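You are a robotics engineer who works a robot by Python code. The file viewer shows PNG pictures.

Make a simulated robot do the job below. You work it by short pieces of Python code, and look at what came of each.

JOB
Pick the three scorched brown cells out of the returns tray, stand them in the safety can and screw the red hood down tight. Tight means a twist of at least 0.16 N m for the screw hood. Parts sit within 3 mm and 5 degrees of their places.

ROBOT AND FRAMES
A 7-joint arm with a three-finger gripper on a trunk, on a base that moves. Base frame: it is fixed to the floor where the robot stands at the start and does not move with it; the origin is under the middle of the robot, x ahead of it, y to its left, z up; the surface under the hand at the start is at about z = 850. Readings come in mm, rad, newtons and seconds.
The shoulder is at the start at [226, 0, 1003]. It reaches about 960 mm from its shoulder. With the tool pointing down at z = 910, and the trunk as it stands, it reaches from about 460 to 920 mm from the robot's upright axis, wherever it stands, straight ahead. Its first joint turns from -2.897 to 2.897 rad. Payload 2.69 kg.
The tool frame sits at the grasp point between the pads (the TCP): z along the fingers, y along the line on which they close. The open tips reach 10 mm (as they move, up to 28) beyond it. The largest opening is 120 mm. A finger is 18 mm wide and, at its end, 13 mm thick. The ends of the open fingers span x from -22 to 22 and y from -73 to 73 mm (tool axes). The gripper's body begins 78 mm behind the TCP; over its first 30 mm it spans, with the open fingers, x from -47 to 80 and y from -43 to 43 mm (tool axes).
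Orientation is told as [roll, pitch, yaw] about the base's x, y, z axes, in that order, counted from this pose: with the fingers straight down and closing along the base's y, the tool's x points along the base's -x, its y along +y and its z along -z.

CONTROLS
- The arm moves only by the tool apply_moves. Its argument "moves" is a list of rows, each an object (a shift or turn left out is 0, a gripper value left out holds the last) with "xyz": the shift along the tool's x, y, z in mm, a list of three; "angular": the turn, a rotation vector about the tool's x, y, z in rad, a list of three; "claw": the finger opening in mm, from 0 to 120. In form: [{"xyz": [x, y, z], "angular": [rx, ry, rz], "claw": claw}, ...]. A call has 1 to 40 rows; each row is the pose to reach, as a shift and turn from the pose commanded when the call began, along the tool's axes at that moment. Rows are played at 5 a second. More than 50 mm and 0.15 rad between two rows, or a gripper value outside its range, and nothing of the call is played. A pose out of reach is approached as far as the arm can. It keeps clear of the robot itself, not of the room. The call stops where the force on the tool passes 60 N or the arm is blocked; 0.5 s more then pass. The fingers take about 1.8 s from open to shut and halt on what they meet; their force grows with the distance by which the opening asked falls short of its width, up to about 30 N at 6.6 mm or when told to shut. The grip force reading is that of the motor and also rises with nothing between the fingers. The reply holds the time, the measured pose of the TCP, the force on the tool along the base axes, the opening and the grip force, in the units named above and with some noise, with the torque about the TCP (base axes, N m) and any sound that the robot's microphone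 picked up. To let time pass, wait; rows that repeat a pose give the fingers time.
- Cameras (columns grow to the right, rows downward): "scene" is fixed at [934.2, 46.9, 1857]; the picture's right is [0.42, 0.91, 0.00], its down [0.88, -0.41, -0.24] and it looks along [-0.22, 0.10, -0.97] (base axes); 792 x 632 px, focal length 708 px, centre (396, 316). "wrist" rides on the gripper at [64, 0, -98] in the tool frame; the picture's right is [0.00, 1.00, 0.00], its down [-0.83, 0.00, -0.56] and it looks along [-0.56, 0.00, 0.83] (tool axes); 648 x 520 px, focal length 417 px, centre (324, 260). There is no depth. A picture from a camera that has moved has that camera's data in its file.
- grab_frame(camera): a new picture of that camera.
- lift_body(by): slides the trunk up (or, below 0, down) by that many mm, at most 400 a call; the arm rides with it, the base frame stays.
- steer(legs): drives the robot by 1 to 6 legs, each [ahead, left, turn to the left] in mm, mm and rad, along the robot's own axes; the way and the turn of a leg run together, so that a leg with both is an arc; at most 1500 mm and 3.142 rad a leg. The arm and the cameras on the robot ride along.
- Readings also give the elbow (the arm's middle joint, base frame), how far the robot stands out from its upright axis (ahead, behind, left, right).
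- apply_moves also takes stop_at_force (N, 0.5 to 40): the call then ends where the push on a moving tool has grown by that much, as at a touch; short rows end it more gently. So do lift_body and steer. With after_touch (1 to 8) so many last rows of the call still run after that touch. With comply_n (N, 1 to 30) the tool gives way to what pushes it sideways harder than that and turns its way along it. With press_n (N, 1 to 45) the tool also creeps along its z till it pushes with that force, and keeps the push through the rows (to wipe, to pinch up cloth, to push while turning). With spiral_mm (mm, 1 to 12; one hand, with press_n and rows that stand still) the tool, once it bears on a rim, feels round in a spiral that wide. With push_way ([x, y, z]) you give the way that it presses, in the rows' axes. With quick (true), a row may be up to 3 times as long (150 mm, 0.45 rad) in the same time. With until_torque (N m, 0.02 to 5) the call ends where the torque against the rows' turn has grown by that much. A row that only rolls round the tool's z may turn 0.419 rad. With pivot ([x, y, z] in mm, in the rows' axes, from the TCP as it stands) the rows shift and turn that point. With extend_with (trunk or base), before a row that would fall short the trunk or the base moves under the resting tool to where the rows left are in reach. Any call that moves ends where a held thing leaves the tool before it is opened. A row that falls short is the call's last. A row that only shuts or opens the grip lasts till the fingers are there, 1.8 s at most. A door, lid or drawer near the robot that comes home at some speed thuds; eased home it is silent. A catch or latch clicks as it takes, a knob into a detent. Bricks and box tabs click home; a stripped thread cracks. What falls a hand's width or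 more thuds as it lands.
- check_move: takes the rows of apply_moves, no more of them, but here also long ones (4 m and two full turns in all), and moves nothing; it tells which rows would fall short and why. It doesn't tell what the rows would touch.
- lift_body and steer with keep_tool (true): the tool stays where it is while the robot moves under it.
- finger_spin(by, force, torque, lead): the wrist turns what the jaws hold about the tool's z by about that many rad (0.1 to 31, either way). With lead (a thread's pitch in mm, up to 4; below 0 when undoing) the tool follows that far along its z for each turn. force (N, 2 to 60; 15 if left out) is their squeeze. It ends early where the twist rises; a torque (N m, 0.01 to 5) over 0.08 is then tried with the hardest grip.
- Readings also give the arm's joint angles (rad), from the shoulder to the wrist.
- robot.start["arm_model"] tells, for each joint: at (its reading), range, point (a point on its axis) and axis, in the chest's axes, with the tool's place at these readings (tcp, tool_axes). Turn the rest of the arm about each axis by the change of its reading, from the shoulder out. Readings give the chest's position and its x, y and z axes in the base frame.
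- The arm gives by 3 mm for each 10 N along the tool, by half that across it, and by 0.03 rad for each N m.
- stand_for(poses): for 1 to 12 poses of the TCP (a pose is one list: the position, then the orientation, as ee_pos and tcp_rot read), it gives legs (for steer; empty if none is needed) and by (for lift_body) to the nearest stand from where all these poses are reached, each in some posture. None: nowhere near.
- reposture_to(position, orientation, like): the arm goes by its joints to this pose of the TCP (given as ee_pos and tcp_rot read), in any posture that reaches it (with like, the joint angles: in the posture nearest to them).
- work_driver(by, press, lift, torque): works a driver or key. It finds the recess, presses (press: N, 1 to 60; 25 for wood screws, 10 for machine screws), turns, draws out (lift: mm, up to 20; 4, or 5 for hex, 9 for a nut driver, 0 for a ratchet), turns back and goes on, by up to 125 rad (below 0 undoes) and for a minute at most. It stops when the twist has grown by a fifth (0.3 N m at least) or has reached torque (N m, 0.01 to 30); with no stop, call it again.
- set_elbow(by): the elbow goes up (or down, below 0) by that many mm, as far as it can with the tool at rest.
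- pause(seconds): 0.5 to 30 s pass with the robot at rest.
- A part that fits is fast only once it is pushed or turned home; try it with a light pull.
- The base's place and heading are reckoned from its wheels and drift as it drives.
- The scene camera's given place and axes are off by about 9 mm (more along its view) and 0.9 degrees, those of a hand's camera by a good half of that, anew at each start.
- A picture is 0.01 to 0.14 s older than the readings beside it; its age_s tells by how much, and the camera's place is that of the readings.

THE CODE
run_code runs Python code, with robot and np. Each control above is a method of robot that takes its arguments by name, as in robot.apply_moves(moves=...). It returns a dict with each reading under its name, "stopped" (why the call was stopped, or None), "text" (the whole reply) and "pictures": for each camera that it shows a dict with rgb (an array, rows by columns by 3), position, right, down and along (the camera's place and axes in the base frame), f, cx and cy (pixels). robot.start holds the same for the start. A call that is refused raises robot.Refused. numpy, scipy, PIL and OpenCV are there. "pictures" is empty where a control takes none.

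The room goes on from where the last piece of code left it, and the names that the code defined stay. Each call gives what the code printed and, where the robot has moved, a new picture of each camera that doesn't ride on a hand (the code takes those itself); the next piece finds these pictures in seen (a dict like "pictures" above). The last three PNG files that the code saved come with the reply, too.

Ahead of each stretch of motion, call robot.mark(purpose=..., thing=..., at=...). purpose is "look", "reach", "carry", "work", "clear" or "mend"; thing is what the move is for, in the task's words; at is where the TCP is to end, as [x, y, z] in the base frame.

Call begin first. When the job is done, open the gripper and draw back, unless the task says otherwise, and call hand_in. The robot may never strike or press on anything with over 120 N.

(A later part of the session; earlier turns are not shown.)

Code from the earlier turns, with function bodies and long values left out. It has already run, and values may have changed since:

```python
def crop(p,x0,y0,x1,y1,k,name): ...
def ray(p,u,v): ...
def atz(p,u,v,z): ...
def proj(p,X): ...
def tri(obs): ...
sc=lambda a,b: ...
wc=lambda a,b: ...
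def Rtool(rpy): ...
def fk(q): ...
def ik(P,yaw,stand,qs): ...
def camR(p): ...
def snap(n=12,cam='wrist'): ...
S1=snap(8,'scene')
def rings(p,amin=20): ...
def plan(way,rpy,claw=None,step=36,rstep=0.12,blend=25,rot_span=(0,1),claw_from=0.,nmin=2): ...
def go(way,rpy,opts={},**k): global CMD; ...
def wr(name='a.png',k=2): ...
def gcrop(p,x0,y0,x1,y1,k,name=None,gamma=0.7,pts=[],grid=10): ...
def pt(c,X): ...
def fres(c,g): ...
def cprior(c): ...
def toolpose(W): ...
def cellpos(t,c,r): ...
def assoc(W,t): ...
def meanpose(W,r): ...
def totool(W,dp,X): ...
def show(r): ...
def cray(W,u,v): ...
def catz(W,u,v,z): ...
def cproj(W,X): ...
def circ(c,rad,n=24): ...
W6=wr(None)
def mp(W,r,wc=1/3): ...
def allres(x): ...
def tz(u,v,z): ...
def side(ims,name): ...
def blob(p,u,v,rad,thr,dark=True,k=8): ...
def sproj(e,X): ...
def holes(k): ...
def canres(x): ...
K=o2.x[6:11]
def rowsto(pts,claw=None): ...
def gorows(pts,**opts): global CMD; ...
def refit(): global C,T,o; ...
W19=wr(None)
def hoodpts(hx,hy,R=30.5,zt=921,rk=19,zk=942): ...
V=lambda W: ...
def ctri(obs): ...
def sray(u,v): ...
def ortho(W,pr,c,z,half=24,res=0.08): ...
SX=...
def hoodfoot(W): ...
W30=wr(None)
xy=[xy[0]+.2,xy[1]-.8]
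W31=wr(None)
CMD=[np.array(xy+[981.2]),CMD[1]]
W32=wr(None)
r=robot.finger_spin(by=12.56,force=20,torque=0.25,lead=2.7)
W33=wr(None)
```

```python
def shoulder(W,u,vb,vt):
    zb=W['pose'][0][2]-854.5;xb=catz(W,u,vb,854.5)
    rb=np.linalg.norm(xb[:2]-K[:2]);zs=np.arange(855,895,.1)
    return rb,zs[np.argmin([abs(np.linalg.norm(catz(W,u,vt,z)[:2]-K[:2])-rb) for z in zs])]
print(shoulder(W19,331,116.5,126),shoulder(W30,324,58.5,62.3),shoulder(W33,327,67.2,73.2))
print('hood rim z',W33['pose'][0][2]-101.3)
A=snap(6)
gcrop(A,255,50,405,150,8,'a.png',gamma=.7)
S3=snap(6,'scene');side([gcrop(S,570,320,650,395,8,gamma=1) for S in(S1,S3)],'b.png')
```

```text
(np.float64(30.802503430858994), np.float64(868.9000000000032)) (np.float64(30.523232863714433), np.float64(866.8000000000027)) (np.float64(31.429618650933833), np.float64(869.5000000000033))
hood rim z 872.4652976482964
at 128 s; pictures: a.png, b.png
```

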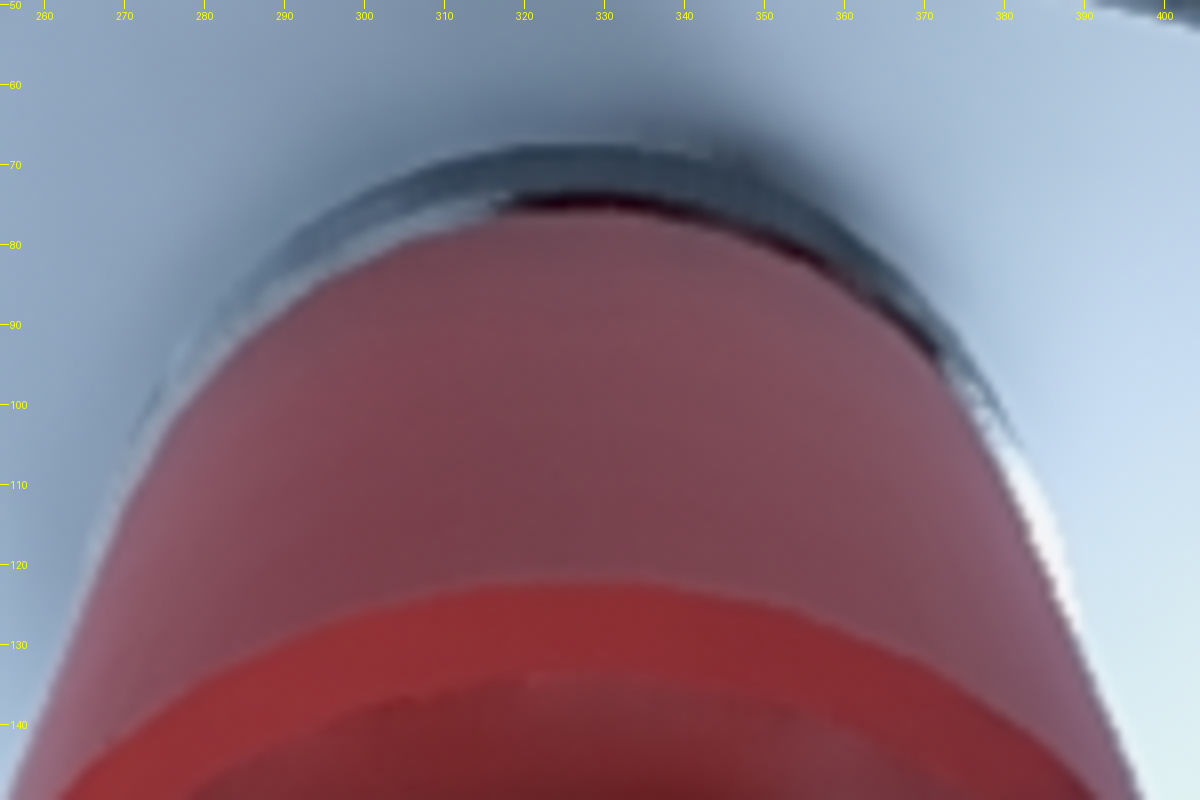

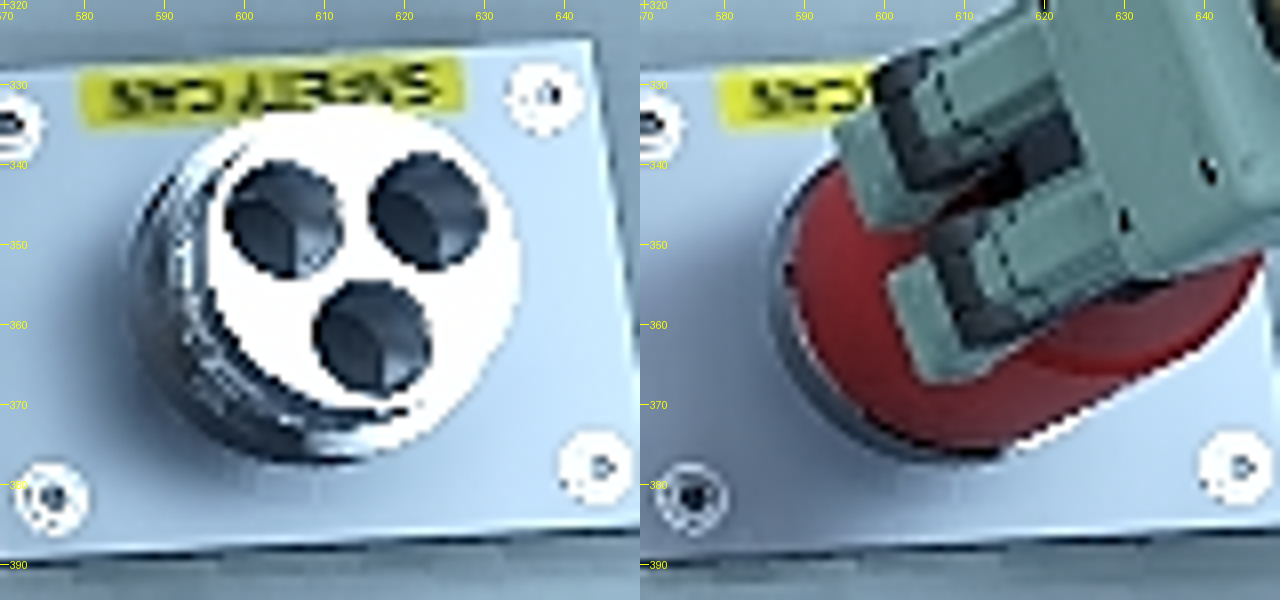

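```python
CMD=[W33['pose'][0].copy(),W33['pose'][1].copy()]
kc=CMD[0]+CMD[1]@np.array([0,0,20.]);tgt=[float(kc[0]),float(kc[1]),float(CMD[0][2])];print(tgt)
robot.mark(purpose='work',thing='red hood',at=tgt)
r=go([tgt],[0,0,2.999-0.25],claw=42,nmin=3)
r=robot.apply_moves(moves=[{'claw':0}]);show(r)
Wa=wr(None)
r=robot.apply_moves(moves=[{'angular':[0,0,0.007*i]} for i in range(1,26)],until_torque=0.24);print(r['text'])
Wb=wr(None)
side([gcrop(W,215,30,445,310,3,gamma=.7) for W in(Wa,Wb)],'b.png')
```

```text
[886.240265904445, 398.77853168149693, 973.7652976482964]
{'stopped': None, 'time_s': 129.3, 'ee_pos': [885.7, 398.6, 975.2], 'tcp_rot': [-0.002, 0.001, 2.752], 'contact_force': [-1.0, -0.2, 0.2], 'wrist_torque': [0.0, 0.03, 0.02], 'finger_gap': 42.1, 'grasp_force': 0.1, 'joint angles': [-1.154, 1.904, 1.375, 1.543, 1.239, 1.765, -0.07]}
joints allow a turn about the tool's z of: [3.142, -2.967] | trunk travel left (down, up): [-581.0, 32.0] | chest position: [286.4, 230.4, 1003.3]
{'stopped': None, 'time_s': 130.1, 'ee_pos': [885.7, 398.7, 975.2], 'tcp_rot': [-0.003, -0.001, 2.748], 'contact_force': [-0.3, -0.1, 0.2], 'wrist_torque': [0.03, 0.0, -0.02], 'finger_gap': 35.0, 'grasp_force': 29.3, 'joint angles': [-1.154, 1.904, 1.375, 1.545, 1.239, 1.765, -0.065]}
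mean force: [-0.05, 0.09, 0.01] | joints allow a turn about the tool's z of: [3.142, -2.967] | trunk travel left (down, up): [-581.0, 32.0] | chest position: [286.4, 230.4, 1003.3]
time_s: 131.2
ee_pos: [885.7, 398.8, 975.2]
tcp_rot: [-0.004, 0.001, 2.74]
contact_force: [-0.5, -0.4, 0.2]
wrist_torque: [0.01, 0.02, -0.1]
finger_gap: 35.0
grasp_force: 30.2
joint angles: [-1.154, 1.904, 1.375, 1.545, 1.239, 1.765, -0.056]
elbow: [555.5, 522.2, 1127.5]
joints allow a turn about the tool's z of: [2.967, -2.967]
trunk travel left (down, up): [-581.0, 32.0]
robot x, y, heading: [160.0, 228.1, -0.001]
stands out: [809.0, 306.0, 366.0, 306.0]
chest position: [286.4, 230.4, 1003.3]
chest axes: [[1.0, -0.003, 0.0], [0.003, 1.0, 0.0], [0.0, 0.0, 1.0]]
stopped in row 4: the torque grew by the amount asked; the commanded pose is now the measured one
at 131 s; pictures: scene, b.png
```

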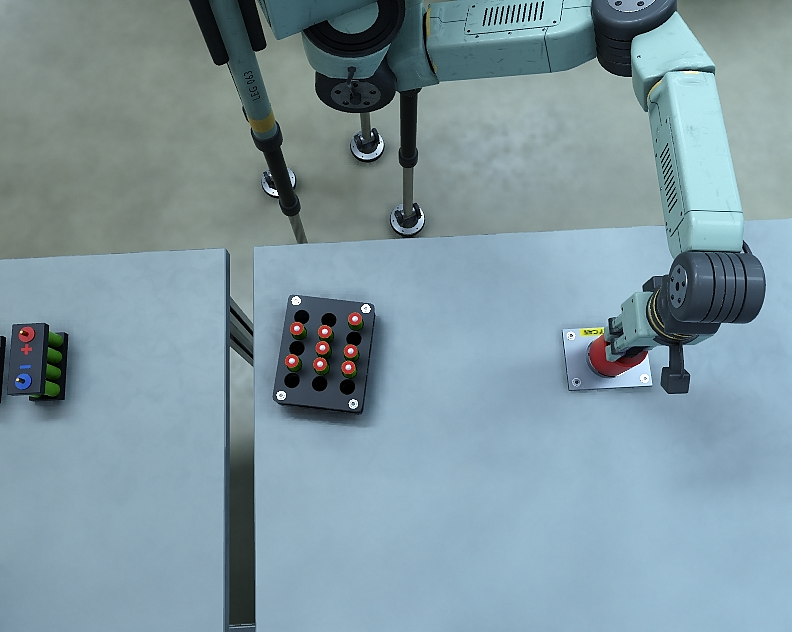

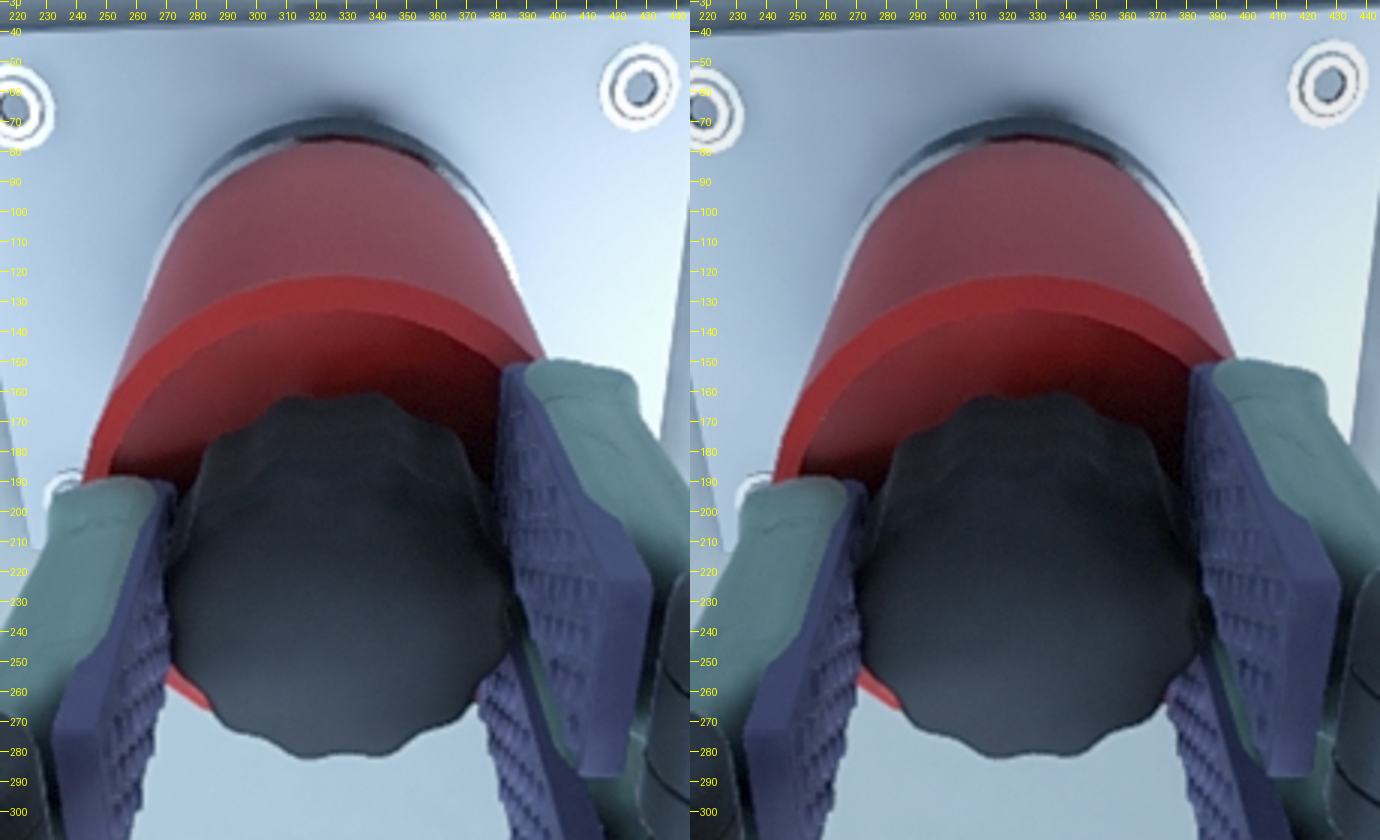

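```python
CMD=[np.array(r['ee_pos'],float),Rtool([0,0,2.74])]
tgt=[815,385,1075]
robot.mark(purpose='clear',thing='red hood',at=tgt)
r=robot.apply_moves(moves=[{'claw':56}]);show(r)
r=go([[885.7,398.8,1050],tgt],[0,0,2.74],blend=40,step=28,claw=90,claw_from=.2)
Wz=wr()
S4=snap(4,'scene');side([gcrop(S4,265,285,385,420,5,gamma=1),gcrop(S4,550,285,670,420,5,gamma=1)],'b.png')
print(rings(S4)[:,:2],rings(S1)[:,:2])
```

```text
{'stopped': None, 'time_s': 132.1, 'ee_pos': [885.7, 398.8, 975.2], 'tcp_rot': [-0.003, 0.0, 2.748], 'contact_force': [0.1, -0.3, -0.6], 'wrist_torque': [-0.02, 0.0, -0.03], 'finger_gap': 56.2, 'grasp_force': 0.0, 'joint angles': [-1.154, 1.904, 1.375, 1.545, 1.239, 1.765, -0.065]}
mean force: [0.1, -0.17, -0.03] | joints allow a turn about the tool's z of: [2.967, -2.967] | trunk travel left (down, up): [-581.0, 32.0] | chest position: [286.4, 230.4, 1003.3]
{'stopped': None, 'time_s': 134.1, 'ee_pos': [816.5, 384.5, 1072.3], 'tcp_rot': [-0.003, 0.0, 2.748], 'contact_force': [-0.1, -0.3, -0.3], 'wrist_torque': [0.01, -0.02, 0.0], 'finger_gap': 90.5, 'grasp_force': 0.1, 'joint angles': [-1.285, 2.033, 1.178, 1.621, 1.065, 1.895, -0.122]}
joints allow a turn about the tool's z of: [3.142, -0.175] | trunk travel left (down, up): [-581.0, 32.0] | chest position: [286.5, 230.4, 1003.3]
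[[347.8747 366.8739]
 [319.5153 363.587 ]
 [291.1771 360.3725]
 [350.1011 350.4457]
 [321.9396 347.2928]
 [324.2548 331.0912]
 [620.8481 345.7719]
 [296.2094 327.9102]
 [354.4169 318.303 ]] [[313.4099 491.9424]
 [347.8446 366.8757]
 [319.4743 363.6414]
 [291.1787 360.2717]
 [350.0457 350.4221]
 [321.9316 347.2272]
 [324.2381 331.0737]
 [296.2621 327.901 ]
 [354.4172 318.2635]]
at 134 s; pictures: scene, a.png, b.png
```

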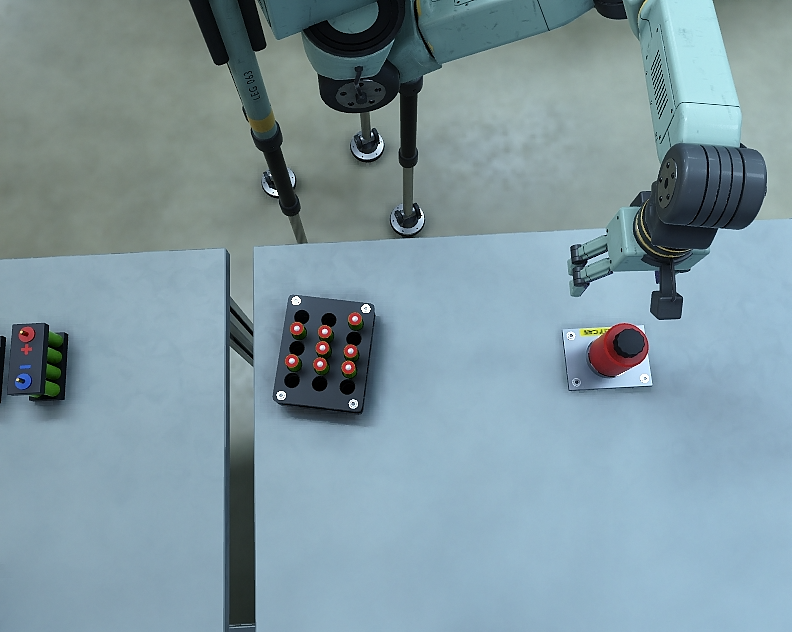

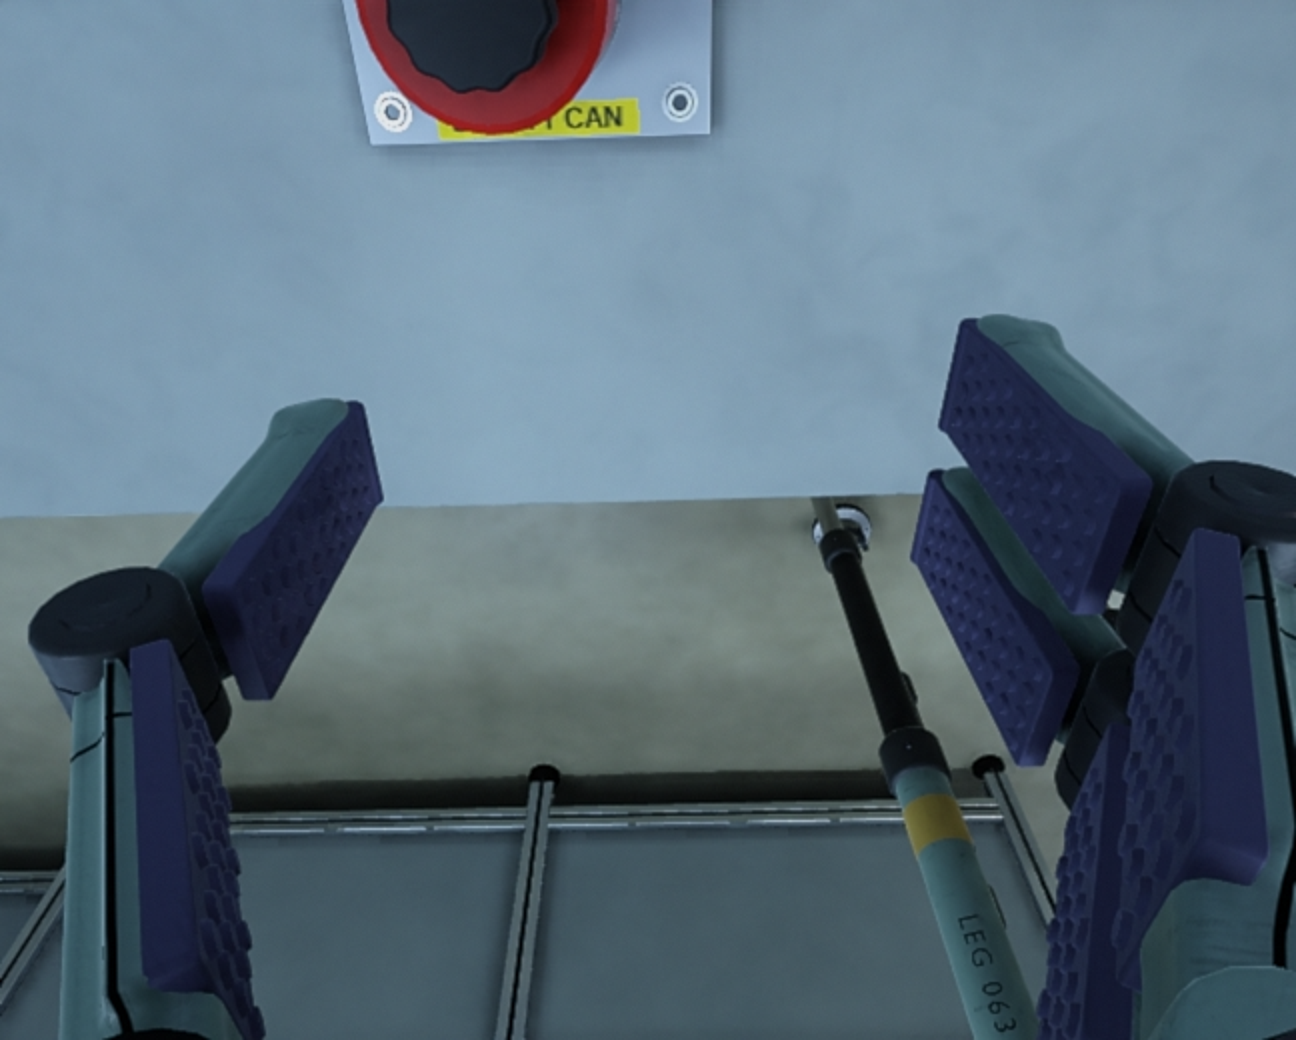

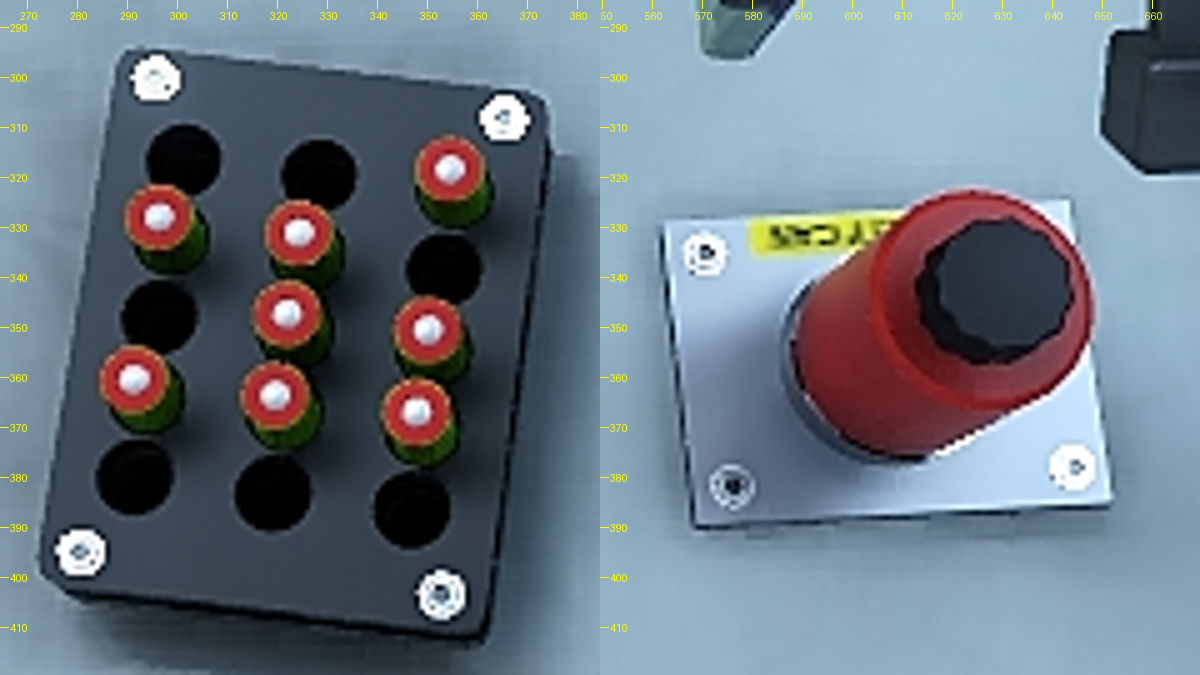

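Request:
hand_in()

```text
Handed in.
```

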